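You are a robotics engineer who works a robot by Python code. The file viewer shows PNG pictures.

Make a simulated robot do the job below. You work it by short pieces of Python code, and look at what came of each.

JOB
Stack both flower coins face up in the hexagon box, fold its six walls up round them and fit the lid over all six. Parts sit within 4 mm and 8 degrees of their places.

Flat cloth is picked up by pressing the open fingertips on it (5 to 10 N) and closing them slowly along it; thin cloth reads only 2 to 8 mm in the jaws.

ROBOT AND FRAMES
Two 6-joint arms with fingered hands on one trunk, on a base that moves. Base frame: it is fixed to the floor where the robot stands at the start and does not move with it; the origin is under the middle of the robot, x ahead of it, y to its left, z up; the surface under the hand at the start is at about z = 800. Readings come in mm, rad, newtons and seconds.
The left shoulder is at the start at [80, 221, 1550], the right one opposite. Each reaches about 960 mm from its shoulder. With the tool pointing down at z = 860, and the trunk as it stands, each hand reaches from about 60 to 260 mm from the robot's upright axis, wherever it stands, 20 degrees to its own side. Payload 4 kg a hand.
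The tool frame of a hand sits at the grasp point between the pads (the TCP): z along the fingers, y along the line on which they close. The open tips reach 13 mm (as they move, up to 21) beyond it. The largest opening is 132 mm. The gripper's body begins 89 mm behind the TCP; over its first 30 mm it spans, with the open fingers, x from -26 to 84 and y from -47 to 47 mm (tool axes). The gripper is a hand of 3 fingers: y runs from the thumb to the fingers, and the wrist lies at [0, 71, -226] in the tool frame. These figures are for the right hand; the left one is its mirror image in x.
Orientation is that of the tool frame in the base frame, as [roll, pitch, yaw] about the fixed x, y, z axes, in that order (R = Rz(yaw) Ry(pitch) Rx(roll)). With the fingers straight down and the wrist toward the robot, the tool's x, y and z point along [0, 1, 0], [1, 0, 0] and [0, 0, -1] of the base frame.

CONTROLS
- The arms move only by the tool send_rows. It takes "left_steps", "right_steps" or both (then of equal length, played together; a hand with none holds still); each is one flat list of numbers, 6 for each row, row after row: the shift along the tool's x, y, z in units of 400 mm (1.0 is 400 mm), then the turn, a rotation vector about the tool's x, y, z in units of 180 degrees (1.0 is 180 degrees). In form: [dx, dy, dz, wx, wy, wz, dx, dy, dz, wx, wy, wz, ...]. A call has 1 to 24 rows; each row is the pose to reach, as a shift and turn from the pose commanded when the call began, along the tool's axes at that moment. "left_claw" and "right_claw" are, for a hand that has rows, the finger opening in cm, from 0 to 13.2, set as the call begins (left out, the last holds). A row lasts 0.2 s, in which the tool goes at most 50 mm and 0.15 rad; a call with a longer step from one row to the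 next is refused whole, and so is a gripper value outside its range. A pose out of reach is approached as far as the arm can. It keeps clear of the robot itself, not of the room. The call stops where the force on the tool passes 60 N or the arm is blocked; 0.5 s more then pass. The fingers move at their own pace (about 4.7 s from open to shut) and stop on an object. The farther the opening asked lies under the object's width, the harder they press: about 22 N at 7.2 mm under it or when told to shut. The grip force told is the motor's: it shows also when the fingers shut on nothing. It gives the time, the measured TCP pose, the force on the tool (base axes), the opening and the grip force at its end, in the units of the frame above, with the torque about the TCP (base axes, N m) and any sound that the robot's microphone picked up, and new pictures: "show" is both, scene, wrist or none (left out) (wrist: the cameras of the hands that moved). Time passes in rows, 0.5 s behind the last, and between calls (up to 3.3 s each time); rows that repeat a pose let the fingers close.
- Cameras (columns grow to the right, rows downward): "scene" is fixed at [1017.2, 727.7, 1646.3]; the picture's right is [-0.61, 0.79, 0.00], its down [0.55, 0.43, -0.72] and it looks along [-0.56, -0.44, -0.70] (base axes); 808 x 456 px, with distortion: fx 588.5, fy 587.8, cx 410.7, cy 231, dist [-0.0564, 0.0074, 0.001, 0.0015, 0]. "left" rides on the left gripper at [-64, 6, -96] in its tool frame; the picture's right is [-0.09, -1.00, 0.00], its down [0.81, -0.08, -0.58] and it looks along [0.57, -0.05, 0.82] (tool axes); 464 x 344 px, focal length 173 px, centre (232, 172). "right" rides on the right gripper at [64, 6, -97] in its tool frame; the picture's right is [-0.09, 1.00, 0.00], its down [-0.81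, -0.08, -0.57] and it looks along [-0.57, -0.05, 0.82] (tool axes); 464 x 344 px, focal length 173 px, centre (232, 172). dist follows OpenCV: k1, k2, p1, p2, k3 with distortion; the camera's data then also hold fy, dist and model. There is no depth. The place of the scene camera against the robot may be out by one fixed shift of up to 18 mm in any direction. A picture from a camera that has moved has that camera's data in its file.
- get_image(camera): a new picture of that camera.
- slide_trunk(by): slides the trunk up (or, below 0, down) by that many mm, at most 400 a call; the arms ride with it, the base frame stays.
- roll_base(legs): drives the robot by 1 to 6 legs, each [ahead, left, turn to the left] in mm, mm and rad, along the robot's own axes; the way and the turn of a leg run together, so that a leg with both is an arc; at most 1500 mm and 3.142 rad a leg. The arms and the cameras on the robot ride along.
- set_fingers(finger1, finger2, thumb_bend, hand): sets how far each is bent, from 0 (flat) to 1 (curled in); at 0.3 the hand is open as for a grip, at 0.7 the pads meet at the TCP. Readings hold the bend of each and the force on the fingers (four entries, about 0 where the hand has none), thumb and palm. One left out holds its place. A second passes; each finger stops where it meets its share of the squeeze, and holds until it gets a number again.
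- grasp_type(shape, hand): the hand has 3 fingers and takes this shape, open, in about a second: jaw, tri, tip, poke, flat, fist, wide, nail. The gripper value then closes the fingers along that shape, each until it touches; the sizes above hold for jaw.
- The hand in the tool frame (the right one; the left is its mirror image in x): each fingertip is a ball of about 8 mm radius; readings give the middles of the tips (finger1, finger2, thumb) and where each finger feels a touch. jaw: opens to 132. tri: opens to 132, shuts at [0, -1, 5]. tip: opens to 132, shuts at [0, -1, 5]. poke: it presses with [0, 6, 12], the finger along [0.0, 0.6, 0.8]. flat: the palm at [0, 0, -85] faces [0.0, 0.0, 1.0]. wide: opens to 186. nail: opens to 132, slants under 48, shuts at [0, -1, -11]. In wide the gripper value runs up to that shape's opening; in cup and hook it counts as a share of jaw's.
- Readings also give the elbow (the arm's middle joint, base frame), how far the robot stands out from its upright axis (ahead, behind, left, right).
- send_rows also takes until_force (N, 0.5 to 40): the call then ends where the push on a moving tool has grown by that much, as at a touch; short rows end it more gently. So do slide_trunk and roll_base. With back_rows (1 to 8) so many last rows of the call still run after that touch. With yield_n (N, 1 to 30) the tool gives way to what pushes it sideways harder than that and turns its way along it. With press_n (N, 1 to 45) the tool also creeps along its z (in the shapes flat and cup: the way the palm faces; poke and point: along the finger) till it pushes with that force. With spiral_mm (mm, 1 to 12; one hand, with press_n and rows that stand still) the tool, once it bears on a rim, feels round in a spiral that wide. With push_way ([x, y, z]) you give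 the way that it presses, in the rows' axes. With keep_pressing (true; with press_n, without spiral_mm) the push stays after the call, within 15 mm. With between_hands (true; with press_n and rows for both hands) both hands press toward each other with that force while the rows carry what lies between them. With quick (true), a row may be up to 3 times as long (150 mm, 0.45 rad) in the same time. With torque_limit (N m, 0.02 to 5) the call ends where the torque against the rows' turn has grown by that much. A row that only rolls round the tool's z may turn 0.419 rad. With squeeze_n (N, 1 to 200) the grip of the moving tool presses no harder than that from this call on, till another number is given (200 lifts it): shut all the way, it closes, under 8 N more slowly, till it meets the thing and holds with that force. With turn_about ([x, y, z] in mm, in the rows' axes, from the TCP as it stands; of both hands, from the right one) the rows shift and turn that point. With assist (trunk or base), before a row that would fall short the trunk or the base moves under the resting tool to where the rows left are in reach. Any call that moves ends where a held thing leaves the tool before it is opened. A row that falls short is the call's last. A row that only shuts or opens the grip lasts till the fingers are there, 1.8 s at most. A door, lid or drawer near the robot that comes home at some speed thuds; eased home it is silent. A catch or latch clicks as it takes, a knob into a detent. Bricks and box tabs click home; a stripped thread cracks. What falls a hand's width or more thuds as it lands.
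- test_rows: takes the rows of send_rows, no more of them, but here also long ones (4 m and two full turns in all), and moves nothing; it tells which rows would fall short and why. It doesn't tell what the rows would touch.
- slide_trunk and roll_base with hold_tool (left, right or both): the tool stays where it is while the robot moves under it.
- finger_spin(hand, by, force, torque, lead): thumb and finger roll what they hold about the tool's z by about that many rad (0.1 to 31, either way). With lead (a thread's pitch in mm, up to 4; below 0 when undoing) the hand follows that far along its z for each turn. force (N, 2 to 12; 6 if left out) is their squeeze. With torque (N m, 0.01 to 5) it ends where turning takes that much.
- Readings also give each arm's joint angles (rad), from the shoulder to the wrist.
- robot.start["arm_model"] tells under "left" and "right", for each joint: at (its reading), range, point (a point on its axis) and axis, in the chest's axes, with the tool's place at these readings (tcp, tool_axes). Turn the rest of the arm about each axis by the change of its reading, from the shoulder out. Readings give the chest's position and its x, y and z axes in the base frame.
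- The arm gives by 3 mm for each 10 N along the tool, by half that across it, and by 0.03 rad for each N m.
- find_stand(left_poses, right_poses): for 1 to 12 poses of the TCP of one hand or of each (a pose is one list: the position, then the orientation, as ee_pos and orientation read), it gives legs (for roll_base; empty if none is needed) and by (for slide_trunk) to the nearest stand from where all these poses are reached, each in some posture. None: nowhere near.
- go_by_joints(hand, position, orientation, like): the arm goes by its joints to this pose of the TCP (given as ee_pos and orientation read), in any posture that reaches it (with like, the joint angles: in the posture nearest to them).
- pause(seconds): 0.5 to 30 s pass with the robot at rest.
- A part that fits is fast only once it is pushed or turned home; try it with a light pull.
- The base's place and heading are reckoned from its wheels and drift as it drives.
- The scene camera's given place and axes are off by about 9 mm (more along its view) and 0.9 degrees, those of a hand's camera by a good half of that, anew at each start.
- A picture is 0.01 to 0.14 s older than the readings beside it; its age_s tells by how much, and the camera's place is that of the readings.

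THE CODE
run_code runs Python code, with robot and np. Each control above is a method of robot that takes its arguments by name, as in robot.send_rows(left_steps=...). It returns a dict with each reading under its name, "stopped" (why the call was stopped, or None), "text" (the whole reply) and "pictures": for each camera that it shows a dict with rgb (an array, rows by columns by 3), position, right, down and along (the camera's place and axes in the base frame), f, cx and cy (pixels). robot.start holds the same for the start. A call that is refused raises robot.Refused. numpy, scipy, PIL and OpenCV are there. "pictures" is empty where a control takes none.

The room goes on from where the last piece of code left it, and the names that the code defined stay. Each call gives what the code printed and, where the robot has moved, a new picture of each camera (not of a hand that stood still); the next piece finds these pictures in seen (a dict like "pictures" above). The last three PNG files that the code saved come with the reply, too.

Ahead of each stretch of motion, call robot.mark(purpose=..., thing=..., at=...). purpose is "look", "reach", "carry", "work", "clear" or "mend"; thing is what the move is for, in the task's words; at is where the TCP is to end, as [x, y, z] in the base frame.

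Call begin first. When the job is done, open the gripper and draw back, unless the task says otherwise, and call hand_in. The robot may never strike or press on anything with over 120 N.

Request:
begin()

```text
The code runs in /workdir/runs/start0.
time: 0.0
left_ee_pos: [304.7, 720.9, 1015.3]
left_orientation: [-3.141, 0.002, 1.57]
left_ft_force: [0.8, 0.5, -0.4]
left_torque: [0.0, -0.01, -0.01]
left_opening: 132.1
left_gripper_force: 0.1
left_shape: jaw
left_bend: [0.3, 0.3, 0.3]
left_finger forces: [0.0, 0.0, 0.1, 0.1, 0.0, 0.1]
left_fingertips: [[-11.9, 74.2, 4.9], [11.7, 73.9, 5.3], [-0.7, -74.8, 3.7]]
left_joint angles: [1.04, 0.569, 0.0, 1.082, -0.642, -1.965, -1.199]
left_elbow: [197.4, 423.5, 1254.2]
right_ee_pos: [643.4, -214.1, 985.7]
right_orientation: [-3.139, 0.002, 1.571]
right_ft_force: [0.5, 0.3, -0.6]
right_torque: [0.0, -0.02, -0.03]
right_opening: 131.8
right_gripper_force: 0.0
right_shape: jaw
right_bend: [0.3, 0.3, 0.3]
right_finger forces: [0.0, 0.1, 0.1, 0.0, 0.0, 0.1]
right_fingertips: [[11.8, 73.5, 4.6], [-11.8, 74.1, 4.6], [0.0, -75.5, 4.6]]
right_joint angles: [-0.007, 0.859, 0.0, 0.466, 0.005, -2.021, 0.009]
right_elbow: [387.7, -216.6, 1332.2]
trunk travel left (down, up): [-803.0, 37.0]
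robot x, y, heading: [-0.0, 3.0, 0.001]
stands out: [769.0, 290.0, 773.0, 291.0]
chest position: [5.3, 2.1, 1549.4]
chest axes: [[1.0, 0.0, -0.0029], [0.0, 1.0, -0.0013], [0.0029, 0.0013, 1.0]]
at 0 s; pictures: scene, right, left
```

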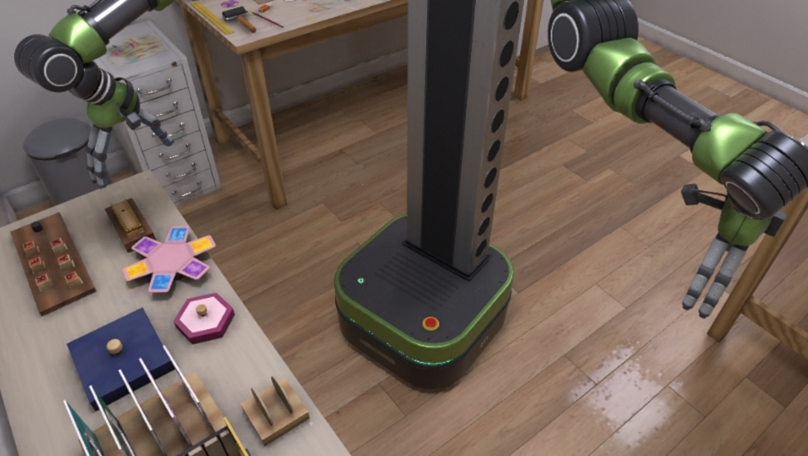

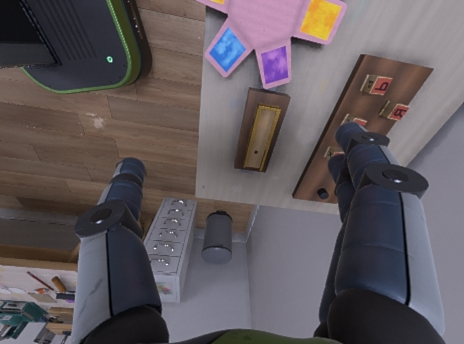

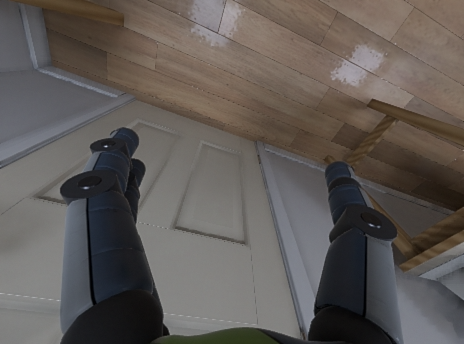

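```python
import cv2, json
from PIL import Image
print(robot.start.keys())
print(robot.start['arm_model'])
P=robot.start['pictures']
for k,v in P.items():
    print(k,{a:b for a,b in v.items() if a!='rgb'})
def crop(rgb,x0,y0,x1,y1,s,name):
    im=Image.fromarray(rgb[y0:y1,x0:x1]).resize(((x1-x0)*s,(y1-y0)*s),Image.BICUBIC); im.save(name)
sc=P['scene']['rgb']
crop(sc,100,190,260,360,6,'a.png')
crop(sc,220,350,340,456,8,'b.png')
crop(P['right']['rgb'],150,0,464,230,4,'c.png')
```

```text
dict_keys(['stopped', 'text', 'time', 'left_ee_pos', 'left_orientation', 'left_ft_force', 'left_torque', 'left_opening', 'left_gripper_force', 'left_shape', 'left_bend', 'left_finger forces', 'left_fingertips', 'left_joint angles', 'left_elbow', 'right_ee_pos', 'right_orientation', 'right_ft_force', 'right_torque', 'right_opening', 'right_gripper_force', 'right_shape', 'right_bend', 'right_finger forces', 'right_fingertips', 'right_joint angles', 'right_elbow', 'trunk travel left (down, up)', 'robot x, y, heading', 'stands out', 'chest position', 'chest axes', 'pictures', 'arm_model'])
{'left': {'at': [1.04091, 0.5688, 0.0, 1.08245, -0.64263, -1.96576, -1.19887], 'range': [[-1.8675, 1.8675], [-1.15192, 2.16421], [0.0, 0.0], [0.03491, 2.56563], [-2.86234, 2.86234], [-2.00713, 2.00713], [-3.00197, 3.00197]], 'point': [[75.2, 218.6, 104.3], [75.5, 218.7, 0.7], [106.4, 271.2, -94.0], [194.6, 421.0, -294.2], [251.4, 517.8, -323.0], [368.5, 717.8, -303.7], [323.8, 717.9, -357.5]], 'axis': [[-0.0029, -0.0013, 1.0], [0.8628, -0.5055, 0.0018], [0.0, 0.0, 0.0], [0.8628, -0.5055, 0.0018], [-0.5036, -0.8599, -0.083], [0.7168, -0.3623, -0.5958], [0.6389, -0.001, 0.7693]], 'slides': [False, False, False, False, False, False, False], 'tcp': [298.9, 718.1, -529.6], 'tool_axes': [[-0.0003, 1.0, 0.0016],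 [1.0, 0.0003, 0.0051], [0.0051, 0.0016, -1.0]]}, 'right': {'at': [-0.00768, 0.85818, 0.0, 0.46565, 0.00559, -2.02039, 0.0082], 'range': [[-1.8675, 1.8675], [-1.15192, 2.16421], [0.0, 0.0], [0.03491, 2.56563], [-2.86234, 2.86234], [-2.00713, 2.00713], [-3.00197, 3.00197]], 'point': [[75.2, -223.1, 103.7], [75.5, -222.9, 0.1], [160.8, -222.2, -73.2], [384.6, -220.3, -215.5], [481.7, -219.5, -278.8], [707.3, -217.7, -334.9], [662.6, -217.6, -388.8]], 'axis': [[0.0029, 0.0013, -1.0], [0.0076, -1.0, -0.0013], [0.0, 0.0, 0.0], [0.0076, -1.0, -0.0013], [0.9703, 0.0077, -0.2416], [0.0063, -1.0, -0.0068], [-0.6393, 0.0012, -0.7689]], 'slides': [False, False, False, False, False, False, False], 'tcp': [637.6, -217.3, -560.9], 'tool_axes': [[0.0, 1.0, 0.0016], [1.0, 0.0, 0.0045], [0.0045, 0.0016, -1.0]]}}
scene {'position': array([1017.2,  727.7, 1646.3]), 'right': array([-0.6148,  0.7887,  0.    ]), 'down': array([ 0.5509,  0.4294, -0.7156]), 'along': array([-0.5644, -0.44  , -0.6985]), 'f': 588.5, 'cx': 410.7, 'cy': 231.0, 'fy': 587.8, 'dist': array([-0.0564,  0.0074,  0.001 ,  0.0015,  0.    ]), 'model': 'radial', 'age_s': 0.038}
right {'position': array([ 648.5, -151.7, 1082.9]), 'right': array([ 9.958e-01, -9.180e-02, -9.000e-04]), 'down': array([-0.0746, -0.814 ,  0.576 ]), 'along': array([-0.0536, -0.5734, -0.8175]), 'f': 173.3, 'cx': 232.0, 'cy': 172.0, 'age_s': 0.044}
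left {'position': array([ 311.5,  657.2, 1112.5]), 'right': array([-0.9956, -0.0943, -0.    ]), 'down': array([-0.0772,  0.8146,  0.5749]), 'along': array([-0.0542,  0.5723, -0.8183]), 'f': 173.3, 'cx': 232.0, 'cy': 172.0, 'age_s': 0.041}
at 0 s; pictures: a.png, b.png, c.png
```

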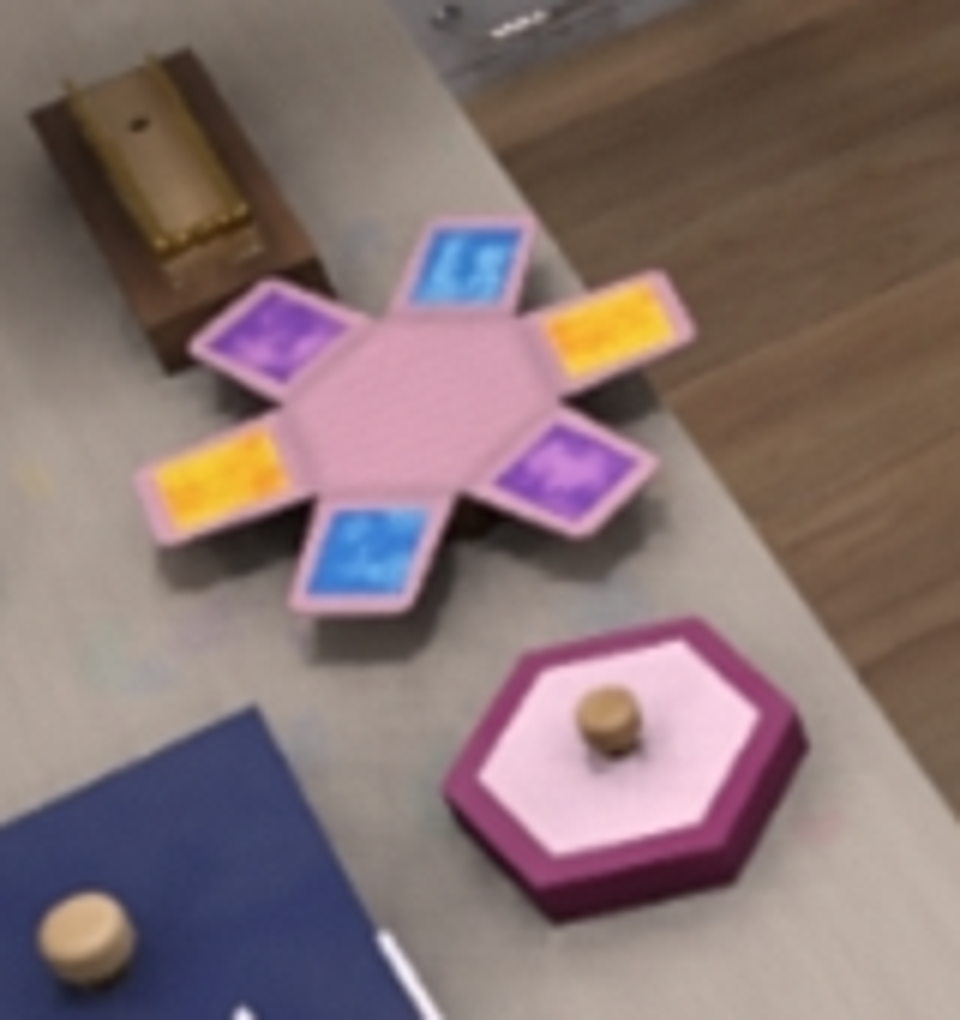

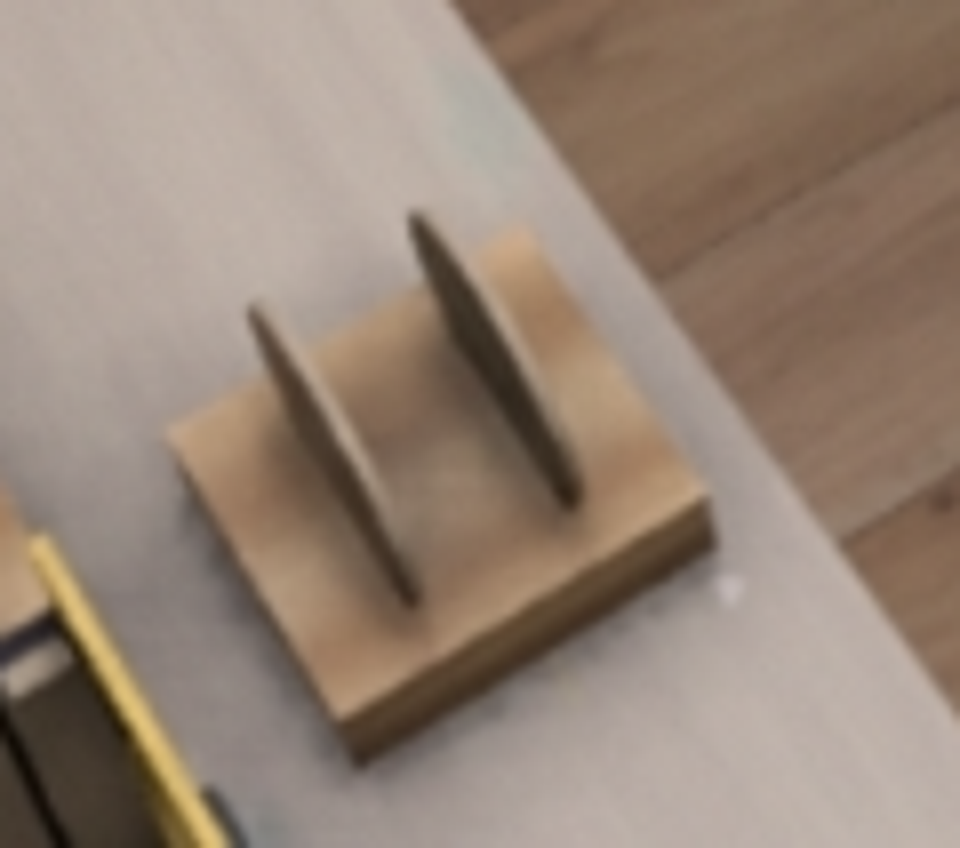

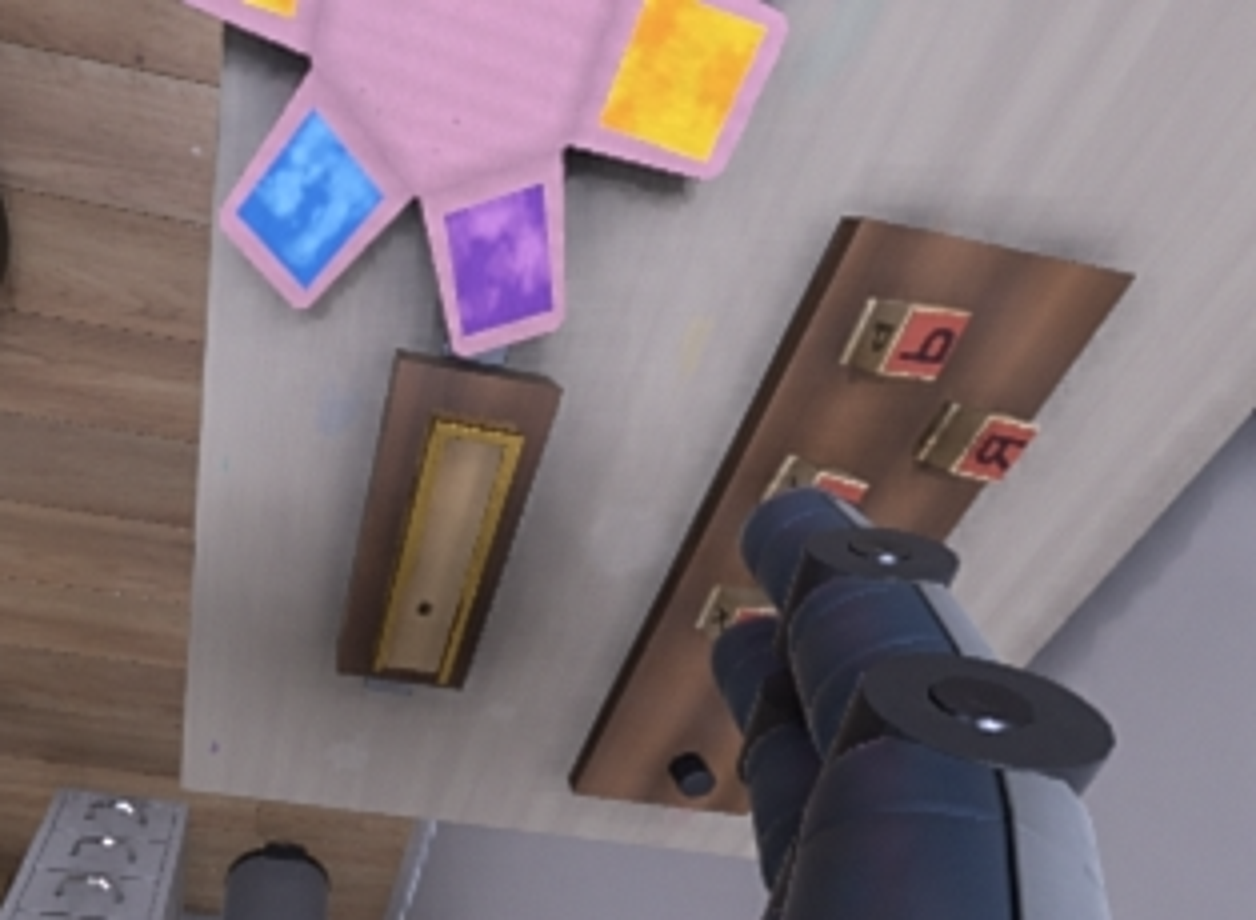

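```python
from scipy.spatial.transform import Rotation as Rot
np.set_printoptions(precision=1,suppress=True,linewidth=160)
def ray(c,u,v):
    if 'dist' in c:
        K=np.array([[c['f'],0,c['cx']],[0,c.get('fy',c['f']),c['cy']],[0,0,1.]])
        x,y=cv2.undistortPoints(np.array([[[u,v]]],float),K,np.array(c['dist']))[0,0]
    else:
        x=(u-c['cx'])/c['f']; y=(v-c['cy'])/c['f']
    d=x*np.array(c['right'])+y*np.array(c['down'])+np.array(c['along'])
    return np.array(c['position'],float),d/np.linalg.norm(d)
def onz(c,u,v,z):
    o,d=ray(c,u,v); return o+d*(z-o[2])/d[2]
def proj(c,p):
    p=np.atleast_2d(p)-c['position']
    q=np.stack([p@c['right'],p@c['down'],p@c['along']],1)
    K=np.array([[c['f'],0,c['cx']],[0,c.get('fy',c['f']),c['cy']],[0,0,1.]])
    return cv2.projectPoints(q.astype(float),np.zeros(3),np.zeros(3),K,np.array(c.get('dist',np.zeros(5))))[0][:,0]
def tri(obs):
    A=np.zeros((3,3));b=np.zeros(3);R=[]
    for c,u,v in obs:
        o,d=ray(c,u,v);M=np.eye(3)-np.outer(d,d);A+=M;b+=M@o;R.append((M,o))
    p=np.linalg.solve(A,b)
    return p,[round(float(np.linalg.norm(M@(p-o))),1) for M,o in R]
S0=P['scene'];R0=P['right']
A=lambda x,y:(100+(x+.5)/6-.5,190+(y+.5)/6-.5)
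B=lambda x,y:(220+(x+.5)/8-.5,350+(y+.5)/8-.5)
C=lambda x,y:(150+(x+.5)/4-.5,(y+.5)/4-.5)
for n,a,c in [('v purple/blue',(378,316),(415,196)),('v purple/yellow',(277,408),(566,148)),('v blue/yellow',(522,315),(312,57)),('blue out1',(432,224),(305,290)),('blue out2',(524,229),(236,212)),('purp out1',(272,292),(462,338)),('purp out2',(206,346),(553,308)),('yel out',(150,480),(708,163)),('yel out2',(178,534),(768,28)),('hole',(139,124),(424,608)),('block c',(28,116),(463,688)),('block c2',(190,48),(338,672))]:
    print(n,*tri([(S0,*A(*a)),(R0,*C(*c))]))
print('table corner',*tri([(S0,149.5,170.5),(R0,*C(183,789))]))
for z in (820,835):
  print(z,[onz(S0,*A(*p),z) for p in [(378,316),(522,315),(560,402),(460,492),(316,497),(277,408)]])
print('lid',[onz(S0,*A(*p),820) for p in [(522,655),(698,617),(800,712),(728,850),(540,888),(443,790)]], onz(S0,*A(608,712),840))
print('rack',[onz(S0,*B(*p),818) for p in [(165,432),(527,226),(707,492),(337,722)]],[onz(S0,*B(*p),800) for p in [(716,545),(358,768)]])
print('coins',[onz(S0,*B(*p),840) for p in [(252,305),(412,600),(415,212),(575,500)]])
```

```text
v purple/blue [ 677.9 -154.6  826.3] [4.3, 4.3]
v purple/yellow [ 722.8 -147.4  823.6] [4.3, 4.3]
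v blue/yellow [ 648.7 -119.6  825.1] [2.4, 2.4]
blue out1 [ 641.7 -175.4  828.9] [3.6, 3.6]
blue out2 [ 622.4 -152.7  825.5] [3.0, 3.0]
purp out1 [ 692.8 -195.4  823.3] [4.0, 4.0]
purp out2 [ 722.1 -189.1  824.7] [3.9, 3.9]
yel out [ 766.4 -155.   820.8] [4.1, 4.1]
yel out2 [ 774.8 -125.9  823.2] [3.5, 3.5]
hole [ 677.6 -293.6  832.3] [4.2, 4.2]
block c [ 695.7 -344.8  819.8] [3.9, 3.9]
block c2 [ 639.2 -327.3  823.4] [3.8, 3.8]
table corner [ 545.2 -412.3  798.8] [3.2, 3.2]
820 [array([ 679. , -163.7,  820. ]), array([ 648.7, -125.6,  820. ]), array([665.5, -82.8, 820. ]), array([709.7, -76. , 820. ]), array([ 739.7, -110.7,  820. ]), array([ 724.8, -154.2,  820. ])]
835 [array([ 685.1, -147.5,  835. ]), array([ 655.4, -110.1,  835. ]), array([671.9, -68.1, 835. ]), array([715.3, -61.4, 835. ]), array([744.8, -95.5, 835. ]), array([ 730.1, -138.2,  835. ])]
lid [array([738.4,  -5.5, 820. ]), array([695.4,  25. , 820. ]), array([700. ,  78.4, 820. ]), array([745.9, 101.2, 820. ]), array([788.2,  69.2, 820. ]), array([784.4,  18. , 820. ])] [742.6  49.8 840. ]
rack [array([816.1, 233.1, 818. ]), array([739.7, 255. , 818. ]), array([759.2, 325.4, 818. ]), array([835.9, 304.6, 818. ])] [array([760.6, 326.1, 800. ]), array([835.7, 305.5, 800. ])]
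coins [array([792.7, 238.4, 840. ]), array([815.7, 308.8, 840. ]), array([758.6, 247.9, 840. ]), array([782.6, 317.8, 840. ])]
at 0 s; pictures: none, as the robot has not moved
```

```python
from scipy.optimize import least_squares
AM=robot.start['arm_model']
def fk(h,q,chest,axes=None,pts=False):
    m=AM[h];R=np.eye(3);t=np.zeros(3);J=[]
    for i in range(7):
        a=np.array(m['axis'][i]);p=np.array(m['point'][i])
        J.append(R@p+t)
        if np.linalg.norm(a)<.5: continue
        Ri=Rot.from_rotvec(a/np.linalg.norm(a)*(q[i]-m['at'][i])).as_matrix()
        t=R@(p-Ri@p)+t;R=R@Ri
    Cx=np.eye(3) if axes is None else np.array(axes).T
    pos=Cx@(R@np.array(m['tcp'])+t)+chest;Rt=Cx@R@np.array(m['tool_axes']).T
    if pts: return pos,Rt,np.array(J)@Cx.T+chest
    return pos,Rt
IDX=[0,1,3,4,5,6]
def ik(h,p,R,chest,q0,axes=None,lim=True):
    rg=np.array(AM[h]['range'])[IDX]
    def full(x):
        q=np.zeros(7);q[IDX]=x;return q
    def f(x):
        a,b=fk(h,full(x),chest,axes)
        return np.r_[(a-p),200*Rot.from_matrix(b@R.T).as_rotvec()]
    x0=np.array(q0)[IDX]
    if lim:
        r=least_squares(f,np.clip(x0,rg[:,0]+1e-3,rg[:,1]-1e-3),bounds=(rg[:,0],rg[:,1]),max_nfev=60)
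    else: r=least_squares(f,x0,max_nfev=60)
    return full(r.x),np.linalg.norm(r.fun)
def avg(cam,n=8):
    L=[robot.get_image(camera=cam)['pictures'][cam] for i in range(n)]
    c=dict(L[-1]);c['rgb']=np.mean([l['rgb'].astype(float) for l in L],0).round().astype(np.uint8);return c
r=robot.get_image(camera='scene');print(r['text'][:300], r.keys())
S0=avg('scene');R0=avg('right')
print(np.abs(S0['rgb'].astype(float)-P['scene']['rgb']).mean())
crop(S0['rgb'],230,360,320,450,10,'b.png')
crop(S0['rgb'],0,0,260,240,4,'a.png')
crop(S0['rgb'],0,0,808,456,2,'c.png')
print('table edge',onz(S0,149.5,170.5,800),onz(S0,350,455,800),onz(S0,250,313,800))
print('easel',onz(S0,716,336,0),onz(S0,770,215,0))
print('base',[onz(S0,*p,250) for p in [(336,285),(430,365),(512,275)]])
```

```text
taken dict_keys(['stopped', 'text', 'taken', 'pictures'])
0.6460649354409125
table edge [ 548.7 -412.   800. ] [766.2 417.1 800. ] [680.1  95.7 800. ]
easel [-549.8  832.4    0. ] [-1317.8   820.6     0. ]
base [array([ 221.5, -187.2,  250. ]), array([274.2, 215.8, 250. ]), array([-150.7,  222.9,  250. ])]
at 0 s; pictures: b.png, a.png, c.png
```

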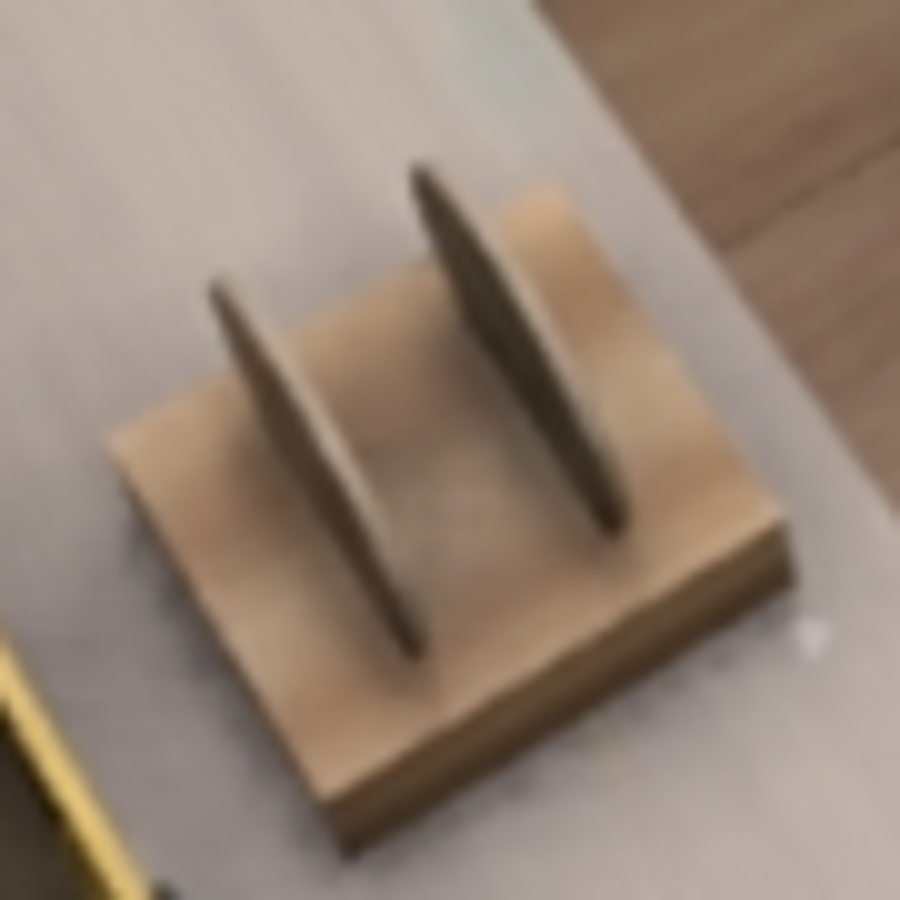

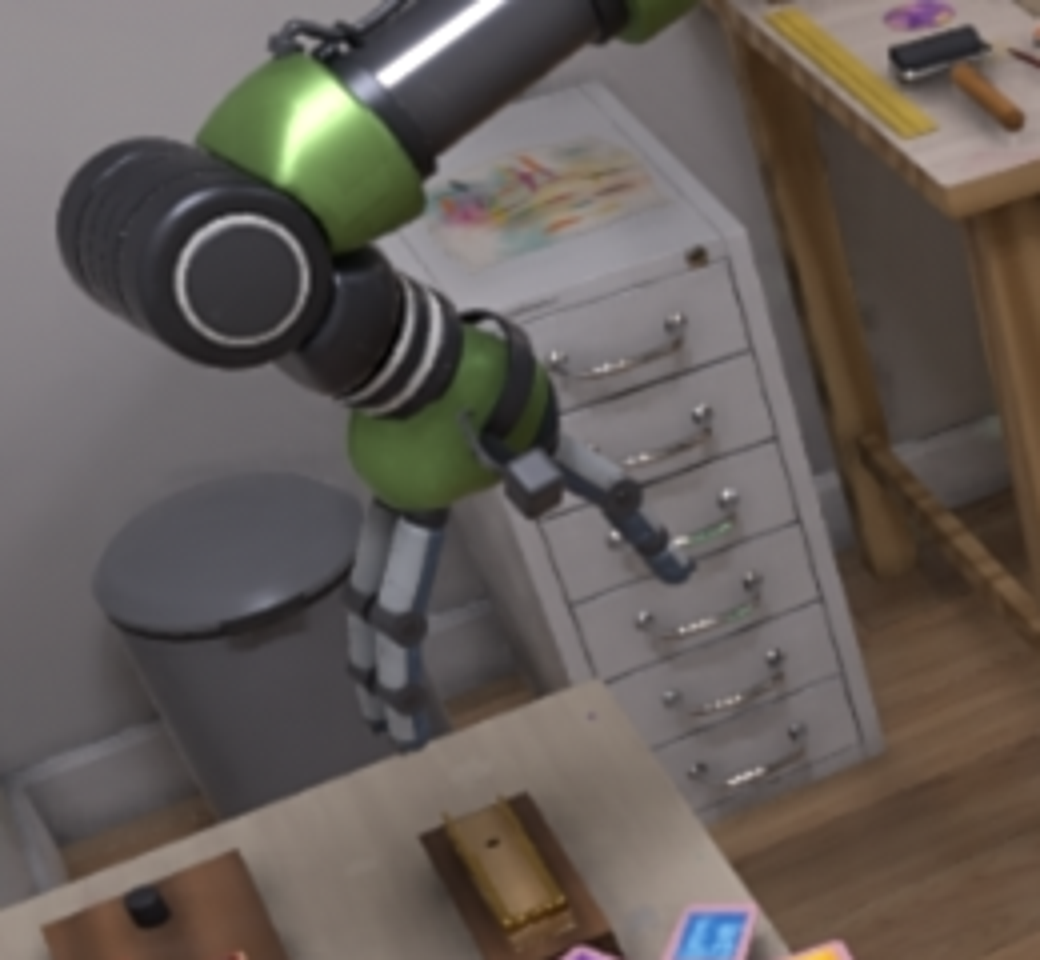

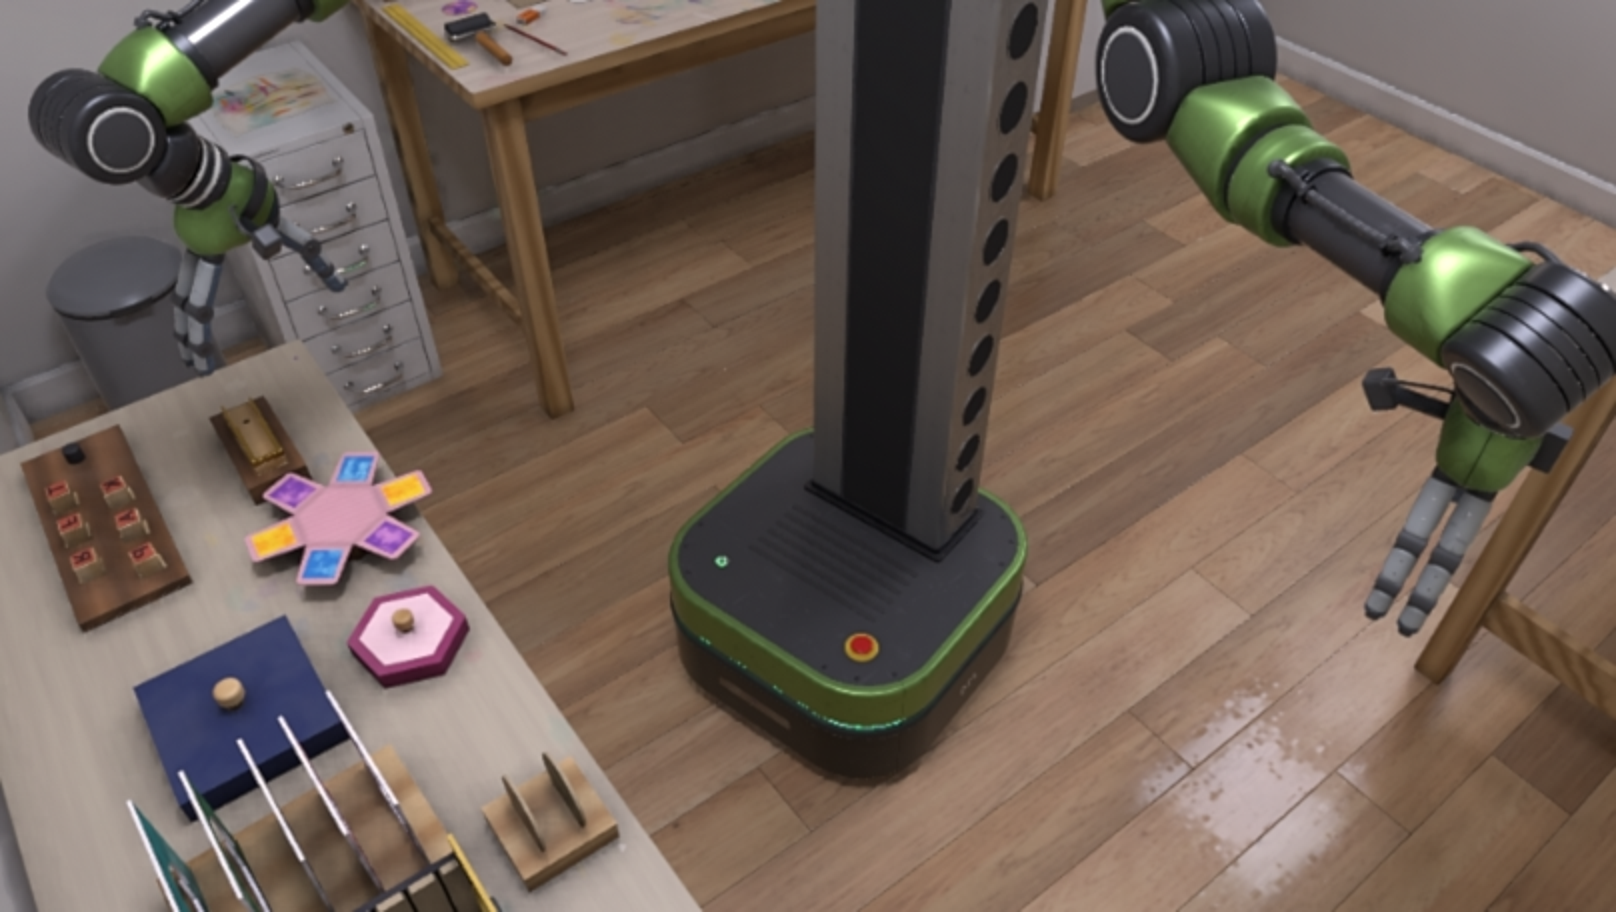

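```python
def Rdown(yaw_y,pitch=90):
    # tool y horizontal at azimuth yaw_y(deg); pitch 90 = straight down, 0 = horizontal with camera on top
    a=np.radians(yaw_y);y=np.array([np.cos(a),np.sin(a),0]);f=np.array([-np.sin(a),np.cos(a),0]);p=np.radians(pitch)
    z=f*np.cos(p)+np.array([0,0,-1.])*np.sin(p);return np.stack([np.cross(y,z),y,z],1)
poses={'pre':([640,318,880],Rdown(-105,10)),'pre2':([700,302,842],Rdown(-105,0)),'c2':([804,274,842],Rdown(-105,0)),'c2up':([804,274,900],Rdown(-105,0)),'mid':([730,100,920],Rdown(-110,45)),
'pl':([696,-114,840],Rdown(-110)),'w1':([696,-114,815],Rdown(-20)),'w1u':([696,-114,900],Rdown(-20)),'w3':([696,-114,815],Rdown(-140)),'lid':([742,48,840],Rdown(-80))}
np.set_printoptions(precision=2)
for bx,by,hd,dz in [(0,0,0,-480),(150,100,0,-300),(150,100,0,-250),(200,100,0,-200),(200,50,0.3,-200),(200,100,0.3,-150),(150,100,0.3,-200),(150,100,0.5,-200)]:
    ch=np.array([5+bx,2+by,1549+dz]);ax=Rot.from_euler('z',hd).as_matrix().T
    print('stand',bx,by,hd,dz)
    for n,(p,R) in poses.items():
        best=None
        for q0 in ([.5,.8,0,1,1,-1.2,1.5],[.5,.8,0,1,-1,-1.2,-1.5],[.5,.8,0,1,1,-1.2,-1.5],[.5,.8,0,1,-1,-1.2,1.5]):
            q,e=ik('right',np.array(p),R,ch,q0,ax)
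            if best is None or e<best[1]-.01:best=(q,e)
            if e<.1:break
        print('  ',n,best[0],round(best[1],1))
```

```text
stand 0 0 0 -480
   pre [-1.02  0.77  0.    1.18 -0.89 -0.76  2.5 ] 0.0
   pre2 [-0.93  0.8   0.    0.89 -1.34 -0.51  2.88] 0.0
   c2 [-0.78  1.15  0.    0.21 -2.09 -0.39 -2.58] 2.3
   c2up [-0.78  1.04  0.    0.59 -1.38 -0.35  2.94] 0.0
   mid [-0.58  0.85  0.    1.54 -0.05 -1.4   2.18] 0.0
   pl [-0.07  0.89  0.    1.42  0.67 -1.9   2.35] 0.0
   w1 [-0.14  1.48  0.    0.03  0.37 -2.01  0.67] 66.5
   w1u [-0.15  1.6   0.    0.03  0.41 -2.01  0.78] 97.0
   w3 [-0.11  0.78  0.    1.55  0.37 -1.72  2.72] 0.0
   lid [-0.29  1.25  0.    0.66  0.71 -1.76  1.88] 0.0
stand 150 100 0 -300
   pre [-1.18  0.22  0.    1.54 -1.18 -0.8   2.85] 0.0
   pre2 [-1.06  0.26  0.    1.26  1.5   0.62  0.09] 0.0
   c2 [-0.85  0.38  0.    1.08  1.34  0.43  0.26] 0.0
   c2up [-0.85  0.36  0.    1.29 -1.4  -0.42  2.95] 0.0
   mid [-0.57  0.17  0.    2.1  -0.04 -1.28  2.18] 0.0
   pl [ 0.13  0.29  0.    1.89  0.73 -1.9   2.13] 0.0
   w1 [ 0.01  0.11  0.    1.86  0.33 -2.01  0.58] 135.4
   w1u [ 0.02  0.08  0.    2.08  0.4  -2.01  0.67] 172.0
   w3 [ 0.09  0.18  0.    1.96  0.47 -1.61  2.5 ] 0.0
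   lid [-0.19  0.5   0.    1.56  0.76 -1.93  1.91] 0.0
stand 150 100 0 -250
   pre [-1.18  0.22  0.    1.39  1.82  0.76 -0.1 ] 0.0
   pre2 [-1.06  0.3   0.    1.05  1.28  0.65  0.36] 0.0
   c2 [-0.85  0.44  0.    0.83  0.99  0.5   0.64] 0.0
   c2up [-0.85  0.38  0.    1.11  1.4   0.42  0.19] 0.0
   mid [-0.57  0.1   0.    2.03 -0.05 -1.13  2.19] 0.0
   pl [ 0.13  0.23  0.    1.81  0.7  -1.8   2.04] 0.0
   w1 [ 0.01  0.16  0.    1.69  0.3  -2.01  0.54] 112.1
   w1u [ 0.01  0.09  0.    1.96  0.36 -2.01  0.61] 150.8
   w3 [ 0.09  0.13  0.    1.87  0.48 -1.48  2.43] 0.0
   lid [-0.19  0.46  0.    1.48  0.73 -1.84  1.82] 0.0
stand 200 100 0 -200
   pre [-1.29  0.19  0.    1.28  1.67  0.84  0.12] 0.0
   pre2 [-1.16  0.3   0.    0.9   1.18  0.79  0.54] 0.0
   c2 [-0.93  0.42  0.    0.71  0.9   0.65  0.78] 0.0
   c2up [-0.93  0.31  0.    1.06  1.22  0.53  0.4 ] 0.0
   mid [-0.65 -0.05  0.    2.05 -0.13 -1.01  2.28] 0.0
   pl [ 0.15  0.06  0.    1.87  0.69 -1.73  1.96] 0.0
   w1 [ 0.01  0.04  0.    1.72  0.27 -2.01  0.49] 92.8
   w1u [ 0.   -0.05  0.    2.01  0.31 -2.01  0.56] 131.7
   w3 [ 0.11 -0.03  0.    1.91  0.49 -1.38  2.37] 0.0
   lid [-0.21  0.29  0.    1.57  0.72 -1.78  1.79] 0.0
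stand 200 50 0.3 -200
   pre [-1.13  0.2   0.    1.27 -1.47 -0.98 -3.  ] 0.0
   pre2 [-1.    0.28  0.    0.92  1.27  0.92  0.47] 0.0
   c2 [-0.76  0.33  0.    0.84  1.09  0.72  0.61] 0.0
   c2up [-0.76  0.25  0.    1.15  1.34  0.65  0.29] 0.0
   mid [-0.52 -0.15  0.    2.14 -0.29 -1.04  2.46] 0.0
   pl [ 0.43 -0.1   0.    2.06  0.69 -1.73  1.98] 0.0
   w1 [ 0.26 -0.15  0.    1.93  0.3  -2.01  0.55] 91.8
   w1u [ 0.24 -0.24  0.    2.2   0.32 -2.01  0.63] 128.1
   w3 [ 0.37 -0.2   0.    2.08  0.47 -1.36  2.39] 0.0
   lid [ 0.02  0.15  0.    1.77  0.71 -1.77  1.87] 0.0
stand 200 100 0.3 -150
   pre [-1.11  0.1   0.    1.25  1.58  0.96  0.28] 0.0
   pre2 [-0.97  0.22  0.    0.84  1.15  0.94  0.65] 0.0
   c2 [-0.7   0.29  0.    0.73  0.89  0.77  0.84] 0.0
   c2up [-0.7   0.17  0.    1.1   1.14  0.63  0.52] 0.0
   mid [-0.39 -0.27  0.    2.1  -0.19 -0.85  2.36] 0.0
   pl [ 0.57 -0.1   0.    1.91  0.7  -1.71  1.78] 0.0
   w1 [ 0.4  -0.09  0.    1.75  0.19 -2.01  0.34] 74.4
   w1u [ 0.38 -0.21  0.    2.06  0.21 -2.01  0.39] 113.1
   w3 [ 0.54 -0.2   0.    1.93  0.56 -1.31  2.18] 0.0
   lid [ 0.14  0.1   0.    1.69  0.71 -1.74  1.7 ] 0.0
stand 150 100 0.3 -200
   pre [-0.99  0.09  0.    1.41  1.69  0.85  0.08] 0.0
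   pre2 [-0.85  0.18  0.    1.06  1.22  0.77  0.48] 0.0
   c2 [-0.61  0.28  0.    0.92  0.96  0.59  0.7 ] 0.0
   c2up [-0.61  0.21  0.    1.21  1.28  0.5   0.33] 0.0
   mid [-0.29 -0.13  0.    2.13 -0.07 -1.    2.22] 0.0
   pl [ 0.54  0.05  0.    1.89  0.71 -1.79  1.89] 0.0
   w1 [ 0.38 -0.01  0.    1.77  0.21 -2.01  0.39] 97.0
   w1u [ 0.38 -0.1   0.    2.06  0.24 -2.01  0.44] 135.5
   w3 [ 0.5  -0.05  0.    1.93  0.53 -1.42  2.29] 0.0
   lid [ 0.16  0.25  0.    1.64  0.73 -1.83  1.76] 0.0
stand 150 100 0.5 -200
   pre [-0.86 -0.01  0.    1.53  1.7   0.92  0.07] 0.0
   pre2 [-0.7   0.05  0.    1.22 -1.86 -0.81 -2.73] 0.0
   c2 [-0.43  0.13  0.    1.13  1.06  0.58  0.59] 0.0
   c2up [-0.43  0.07  0.    1.38 -1.79 -0.51 -2.9 ] 0.0
   mid [-0.07 -0.26  0.    2.24 -0.05 -0.99  2.19] 0.0
   pl [ 0.85 -0.01  0.    1.96  0.73 -1.86  1.82] 0.0
   w1 [ 0.66 -0.12  0.    1.88  0.14 -2.01  0.27] 100.5
   w1u [ 0.66 -0.21  0.    2.16  0.16 -2.01  0.3 ] 137.8
   w3 [ 0.82 -0.12  0.    2.    0.58 -1.48  2.19] 0.0
   lid [ 0.42  0.15  0.    1.77  0.74 -1.9   1.73] 0.0
at 0 s; pictures: none, as the robot has not moved
```

```python
def Rh(yaw_y,pitch=90,roll=0):
    return Rdown(yaw_y,pitch)@Rot.from_euler('z',-roll,degrees=True).as_matrix()
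print(Rh(-105,0,10))
poses={'pre':([660,312,870],Rh(-105,10,10)),'pre2':([720,296,842],Rh(-105,0,10)),'c2':([804,274,842],Rh(-105,0,10)),'mid':([730,100,920],Rh(-115,45,5)),
'pl':([696,-114,830],Rh(-130)),'plu':([696,-114,890],Rh(-130))}
for bx,by,hd,dz in [(120,0,0,-450),(150,80,0,-400),(150,80,0,-330),(200,80,0,-300),(200,80,0.2,-300),(200,80,0.2,-250),(200,0,0.3,-300),(250,0,0.,-300)]:
    ch=np.array([5+bx,2+by,1549+dz]);ax=Rot.from_euler('z',hd).as_matrix().T
    print('stand',bx,by,hd,dz);q=[-1,.3,0,1.5,-1,-.8,2.6]
    for n,(p,R) in poses.items():
        q,e=ik('right',np.array(p),R,ch,q,ax,lim=False)
        print('  ',n,q,round(e,1),'elbow',fk('right',q,ch,ax,True)[2][3].round())
```

```text
[[ 0.04 -0.25  0.97]
 [ 0.17 -0.95 -0.26]
 [ 0.98  0.17  0.  ]]
stand 120 0 0 -450
   pre [-1.16  0.6   0.    1.4  -0.87 -0.97  2.35] 0.0 elbow [299.   2. 812.]
   pre2 [-1.06  0.59  0.    1.22 -1.1  -0.72  2.49] 0.0 elbow [318. -11. 809.]
   c2 [-0.92  0.68  0.    1.06 -1.06 -0.57  2.48] 0.0 elbow [361.  -9. 832.]
   mid [-0.73  0.65  0.    1.89 -0.21 -1.6   2.24] 0.0 elbow [392. -49. 824.]
   pl [-0.12  0.54  0.    1.99  0.49 -1.94  2.71] 0.0 elbow [ 425. -194.  797.]
   plu [-0.12  0.67  0.    2.    0.52 -2.06  2.78] 0.0 elbow [ 461. -190.  829.]
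stand 150 80 0 -400
   pre [-1.15  0.34  0.    1.68 -0.86 -0.97  2.33] 0.0 elbow [297.   5. 808.]
   pre2 [-1.04  0.33  0.    1.49 -1.07 -0.7   2.46] 0.0 elbow [311.  -6. 806.]
   c2 [-0.88  0.41  0.    1.36 -0.97 -0.55  2.39] 0.0 elbow [349.   1. 821.]
   mid [-0.64  0.41  0.    2.13 -0.13 -1.6   2.19] 0.0 elbow [380. -31. 821.]
   pl [ 0.07  0.38  0.    2.07  0.59 -1.93  2.56] 0.0 elbow [ 405. -152.  815.]
   plu [ 0.06  0.5   0.    2.1   0.63 -2.06  2.66] 0.0 elbow [ 445. -154.  840.]
stand 150 80 0 -330
   pre [-1.15  0.29  0.    1.53 -0.97 -0.86  2.52] 0.0 elbow [290.  -9. 871.]
   pre2 [-1.04  0.32  0.    1.3  -1.31 -0.63  2.77] 0.0 elbow [309.  -9. 875.]
   c2 [-0.88  0.41  0.    1.16 -1.31 -0.46  2.77] 0.0 elbow [350.   2. 891.]
   mid [-0.64  0.28  0.    2.08 -0.14 -1.41  2.21] 0.0 elbow [343. -58. 869.]
   pl [ 0.07  0.26  0.    2.    0.56 -1.77  2.46] 0.0 elbow [ 364. -149.  867.]
   plu [ 0.07  0.36  0.    2.07  0.58 -1.91  2.55] 0.0 elbow [ 398. -151.  882.]
stand 200 80 0 -300
   pre [-1.25  0.23  0.    1.53 -1.08 -0.9   2.66] 0.0 elbow [321. -24. 893.]
   pre2 [-1.13  0.26  0.    1.3  -1.41 -0.71  2.89] 0.0 elbow [338. -22. 896.]
   c2 [-0.96  0.33  0.    1.2  -1.42 -0.53  2.9 ] 0.0 elbow [372. -13. 907.]
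   mid [-0.72  0.14  0.    2.16 -0.2  -1.37  2.28] 0.0 elbow [349. -82. 883.]
   pl [ 0.07  0.1   0.    2.12  0.56 -1.73  2.42] 0.0 elbow [ 355. -146.  880.]
   plu [ 0.07  0.2   0.    2.2   0.58 -1.89  2.53] 0.0 elbow [ 392. -149.  889.]
stand 200 80 0.2 -300
   pre [-1.13  0.15  0.    1.64 -1.11 -0.99  2.67] 0.0 elbow [347. -30. 884.]
   pre2 [-1.    0.15  0.    1.44 -1.39 -0.78  2.86] 0.0 elbow [359. -32. 885.]
   c2 [-0.81  0.21  0.    1.37 -1.36 -0.59  2.83] 0.0 elbow [385. -24. 890.]
   mid [-0.56  0.03  0.    2.3  -0.24 -1.41  2.31] 0.0 elbow [360. -87. 876.]
   pl [ 0.34 -0.    0.    2.24  0.59 -1.78  2.39] 0.0 elbow [ 361. -126.  874.]
   plu [ 0.34  0.11  0.    2.32  0.62 -1.94  2.51] 0.0 elbow [ 402. -132.  881.]
stand 200 80 0.2 -250
   pre [-1.13  0.14  0.    1.5  -1.2  -0.93  2.83] 0.0 elbow [346. -32. 934.]
   pre2 [-1.    0.18  0.    1.26 -1.55 -0.76  3.08] 0.0 elbow [362. -24. 937.]
   c2 [-0.81  0.23  0.    1.18 -1.6  -0.57  3.11] 0.0 elbow [390. -16. 944.]
   mid [-0.56 -0.05  0.    2.21 -0.25 -1.25  2.35] 0.0 elbow [ 339. -107.  923.]
   pl [ 0.34 -0.07  0.    2.14  0.58 -1.65  2.3 ] 0.0 elbow [ 336. -123.  922.]
   plu [ 0.34  0.01  0.    2.25  0.59 -1.81  2.41] 0.0 elbow [ 367. -127.  925.]
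stand 200 0 0.3 -300
   pre [-1.1   0.32  0.    1.41 -1.17 -1.02  2.77] 0.0 elbow [370. -37. 905.]
   pre2 [-0.98  0.32  0.    1.2  -1.46 -0.86  2.96] 0.0 elbow [388. -39. 906.]
   c2 [-0.81  0.36  0.    1.16 -1.46 -0.68  2.96] 0.0 elbow [417. -39. 911.]
   mid [-0.63  0.12  0.    2.19 -0.37 -1.42  2.43] 0.0 elbow [ 393. -122.  882.]
   pl [ 0.23 -0.06  0.    2.3   0.49 -1.7   2.53] 0.0 elbow [ 360. -187.  873.]
   plu [ 0.23  0.06  0.    2.39  0.51 -1.88  2.63] 0.0 elbow [ 403. -184.  877.]
stand 250 0 0.0 -300
   pre [-1.39  0.42  0.    1.26 -1.2  -0.99  2.82] 0.0 elbow [366. -37. 922.]
   pre2 [-1.28  0.44  0.    1.03 -1.51 -0.84  3.04] 0.0 elbow [387. -35. 926.]
   c2 [-1.12  0.48  0.    0.97 -1.54 -0.68  3.06] 0.0 elbow [421. -36. 934.]
   mid [-0.95  0.2   0.    2.08 -0.39 -1.4   2.46] 0.0 elbow [ 396. -130.  889.]
   pl [-0.16 -0.02  0.    2.25  0.43 -1.66  2.6 ] 0.0 elbow [ 362. -215.  874.]
   plu [-0.16  0.09  0.    2.34  0.45 -1.84  2.69] 0.0 elbow [ 403. -209.  880.]
at 0 s; pictures: none, as the robot has not moved
```

```python
last=robot.start
LOG=[]
def upd(r,v=True):
    global last
    last=r;LOG.append({k:x for k,x in r.items() if k!='pictures'})
    if v:
        print('t',r['time'],'stopped',r['stopped'])
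        for k in r:
            if k.startswith('right_') and k not in('right_elbow','right_shape'): print(' ',k[6:],r[k],end=';')
            elif not(k.startswith('left_') or k.startswith('right_')) and k not in('text','pictures','time','stopped','chest axes','stands out','trunk travel left (down, up)'): print(' ',k,r[k],end=';')
        print()
    return r
def cur():
    return np.array(last['right_ee_pos'],float),Rot.from_euler('xyz',last['right_orientation']).as_matrix()
def interp(wps,step=40,astep=.13,start=None):
    p,R=start or cur();out=[]
    for w in wps:
        p1=np.array(w[0],float);R1=R if w[1] is None else w[1];st=w[2] if len(w)>2 else step
        rv=Rot.from_matrix(R.T@R1).as_rotvec()
        n=max(1,int(np.ceil(max(np.linalg.norm(p1-p)/st,np.linalg.norm(rv)/astep))))
        for i in range(1,n+1): out.append((p+(p1-p)*i/n,R@Rot.from_rotvec(rv*i/n).as_matrix()))
        p,R=p1,R1
    return out
def rows(path,start=None):
    p,R=start or cur();o=[]
    for p1,R1 in path: o+=list(R.T@(p1-p)/400)+list(Rot.from_matrix(R.T@R1).as_rotvec()/np.pi)
    return [float(x) for x in o]
def check(path,every=3,dz=0,q=None):
    q=last['right_joint angles'] if q is None else q
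    for i,(p,R) in enumerate(path):
        q,e=ik('right',p,R,np.array(last['chest position'])+[0,0,dz],q,last['chest axes'],lim=False)
        if i%every==0 or i==len(path)-1: print(i,p.round(),q,round(e,1))
    return q
def play(path,v=True,start=None,**k):
    return upd(robot.send_rows(right_steps=rows(path,start),**k),v)
V={'r0':R0}
def snap(name,n=4):
    c=avg('right',n);c['tcp'],c['R']=cur();c['tips']=np.array(last['right_fingertips']);c['base']=last['robot x, y, heading'];V[name]=c;return c
R0['tcp'],R0['R']=cur();R0['tips']=np.array(last['right_fingertips'])
robot.mark(purpose='reach',thing='first flower coin',at=[770,283,842])
upd(robot.roll_base(legs=[[170,70,0]]))
c=snap('r1');crop(c['rgb'],0,0,464,344,3,'a.png')
path=interp([([735,30,985],Rh(-70,85)),([670,260,970],Rh(-105,45,8))]);print(len(path))
q=check(path)
check(path[-1:],dz=-330,q=q)
```

```text
t 2.5 stopped None
  ee_pos [808.8, -148.7, 986.2];  orientation [-3.141, 0.001, 1.568];  ft_force [-0.1, -0.1, 0.3];  torque [0.0, -0.01, 0.04];  opening 131.8;  gripper_force 0.1;  bend [0.3, 0.3, 0.3];  finger forces [0.1, 0.1, 0.1, 0.0, 0.0, 0.0];  fingertips [[11.8, 73.5, 4.6], [-11.8, 74.1, 4.6], [0.0, -75.5, 4.6]];  joint angles [-0.007, 0.864, 0.0, 0.452, 0.005, -2.014, 0.009];  robot x, y, heading [165.0, 68.1, 0.002];  chest position [169.4, 71.2, 1550.7];
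17
0 [ 801. -131.  986.] [-0.02  0.82  0.    0.52  0.11 -2.03  0.15] 0.0
3 [779. -77. 986.] [-0.06  0.64  0.    0.87  0.41 -2.07  0.63] 0.0
6 [757. -24. 985.] [-0.13  0.48  0.    1.12  0.63 -1.92  1.08] 0.0
9 [735.  30. 985.] [-0.22  0.35  0.    1.33  0.71 -1.67  1.48] 0.0
12 [707. 129. 979.] [-0.51  0.17  0.    1.53  0.49 -1.19  1.72] 0.0
15 [679. 227. 972.] [-0.87  0.18  0.    1.4  -0.09 -0.74  2.28] 0.0
16 [670. 260. 970.] [-0.98  0.24  0.    1.27 -0.41 -0.65  2.59] 0.0
0 [670. 260. 970.] [-0.98  0.48  0.    1.93 -0.25 -1.52  2.27] 0.0
at 3 s; pictures: scene, right, left, a.png
```

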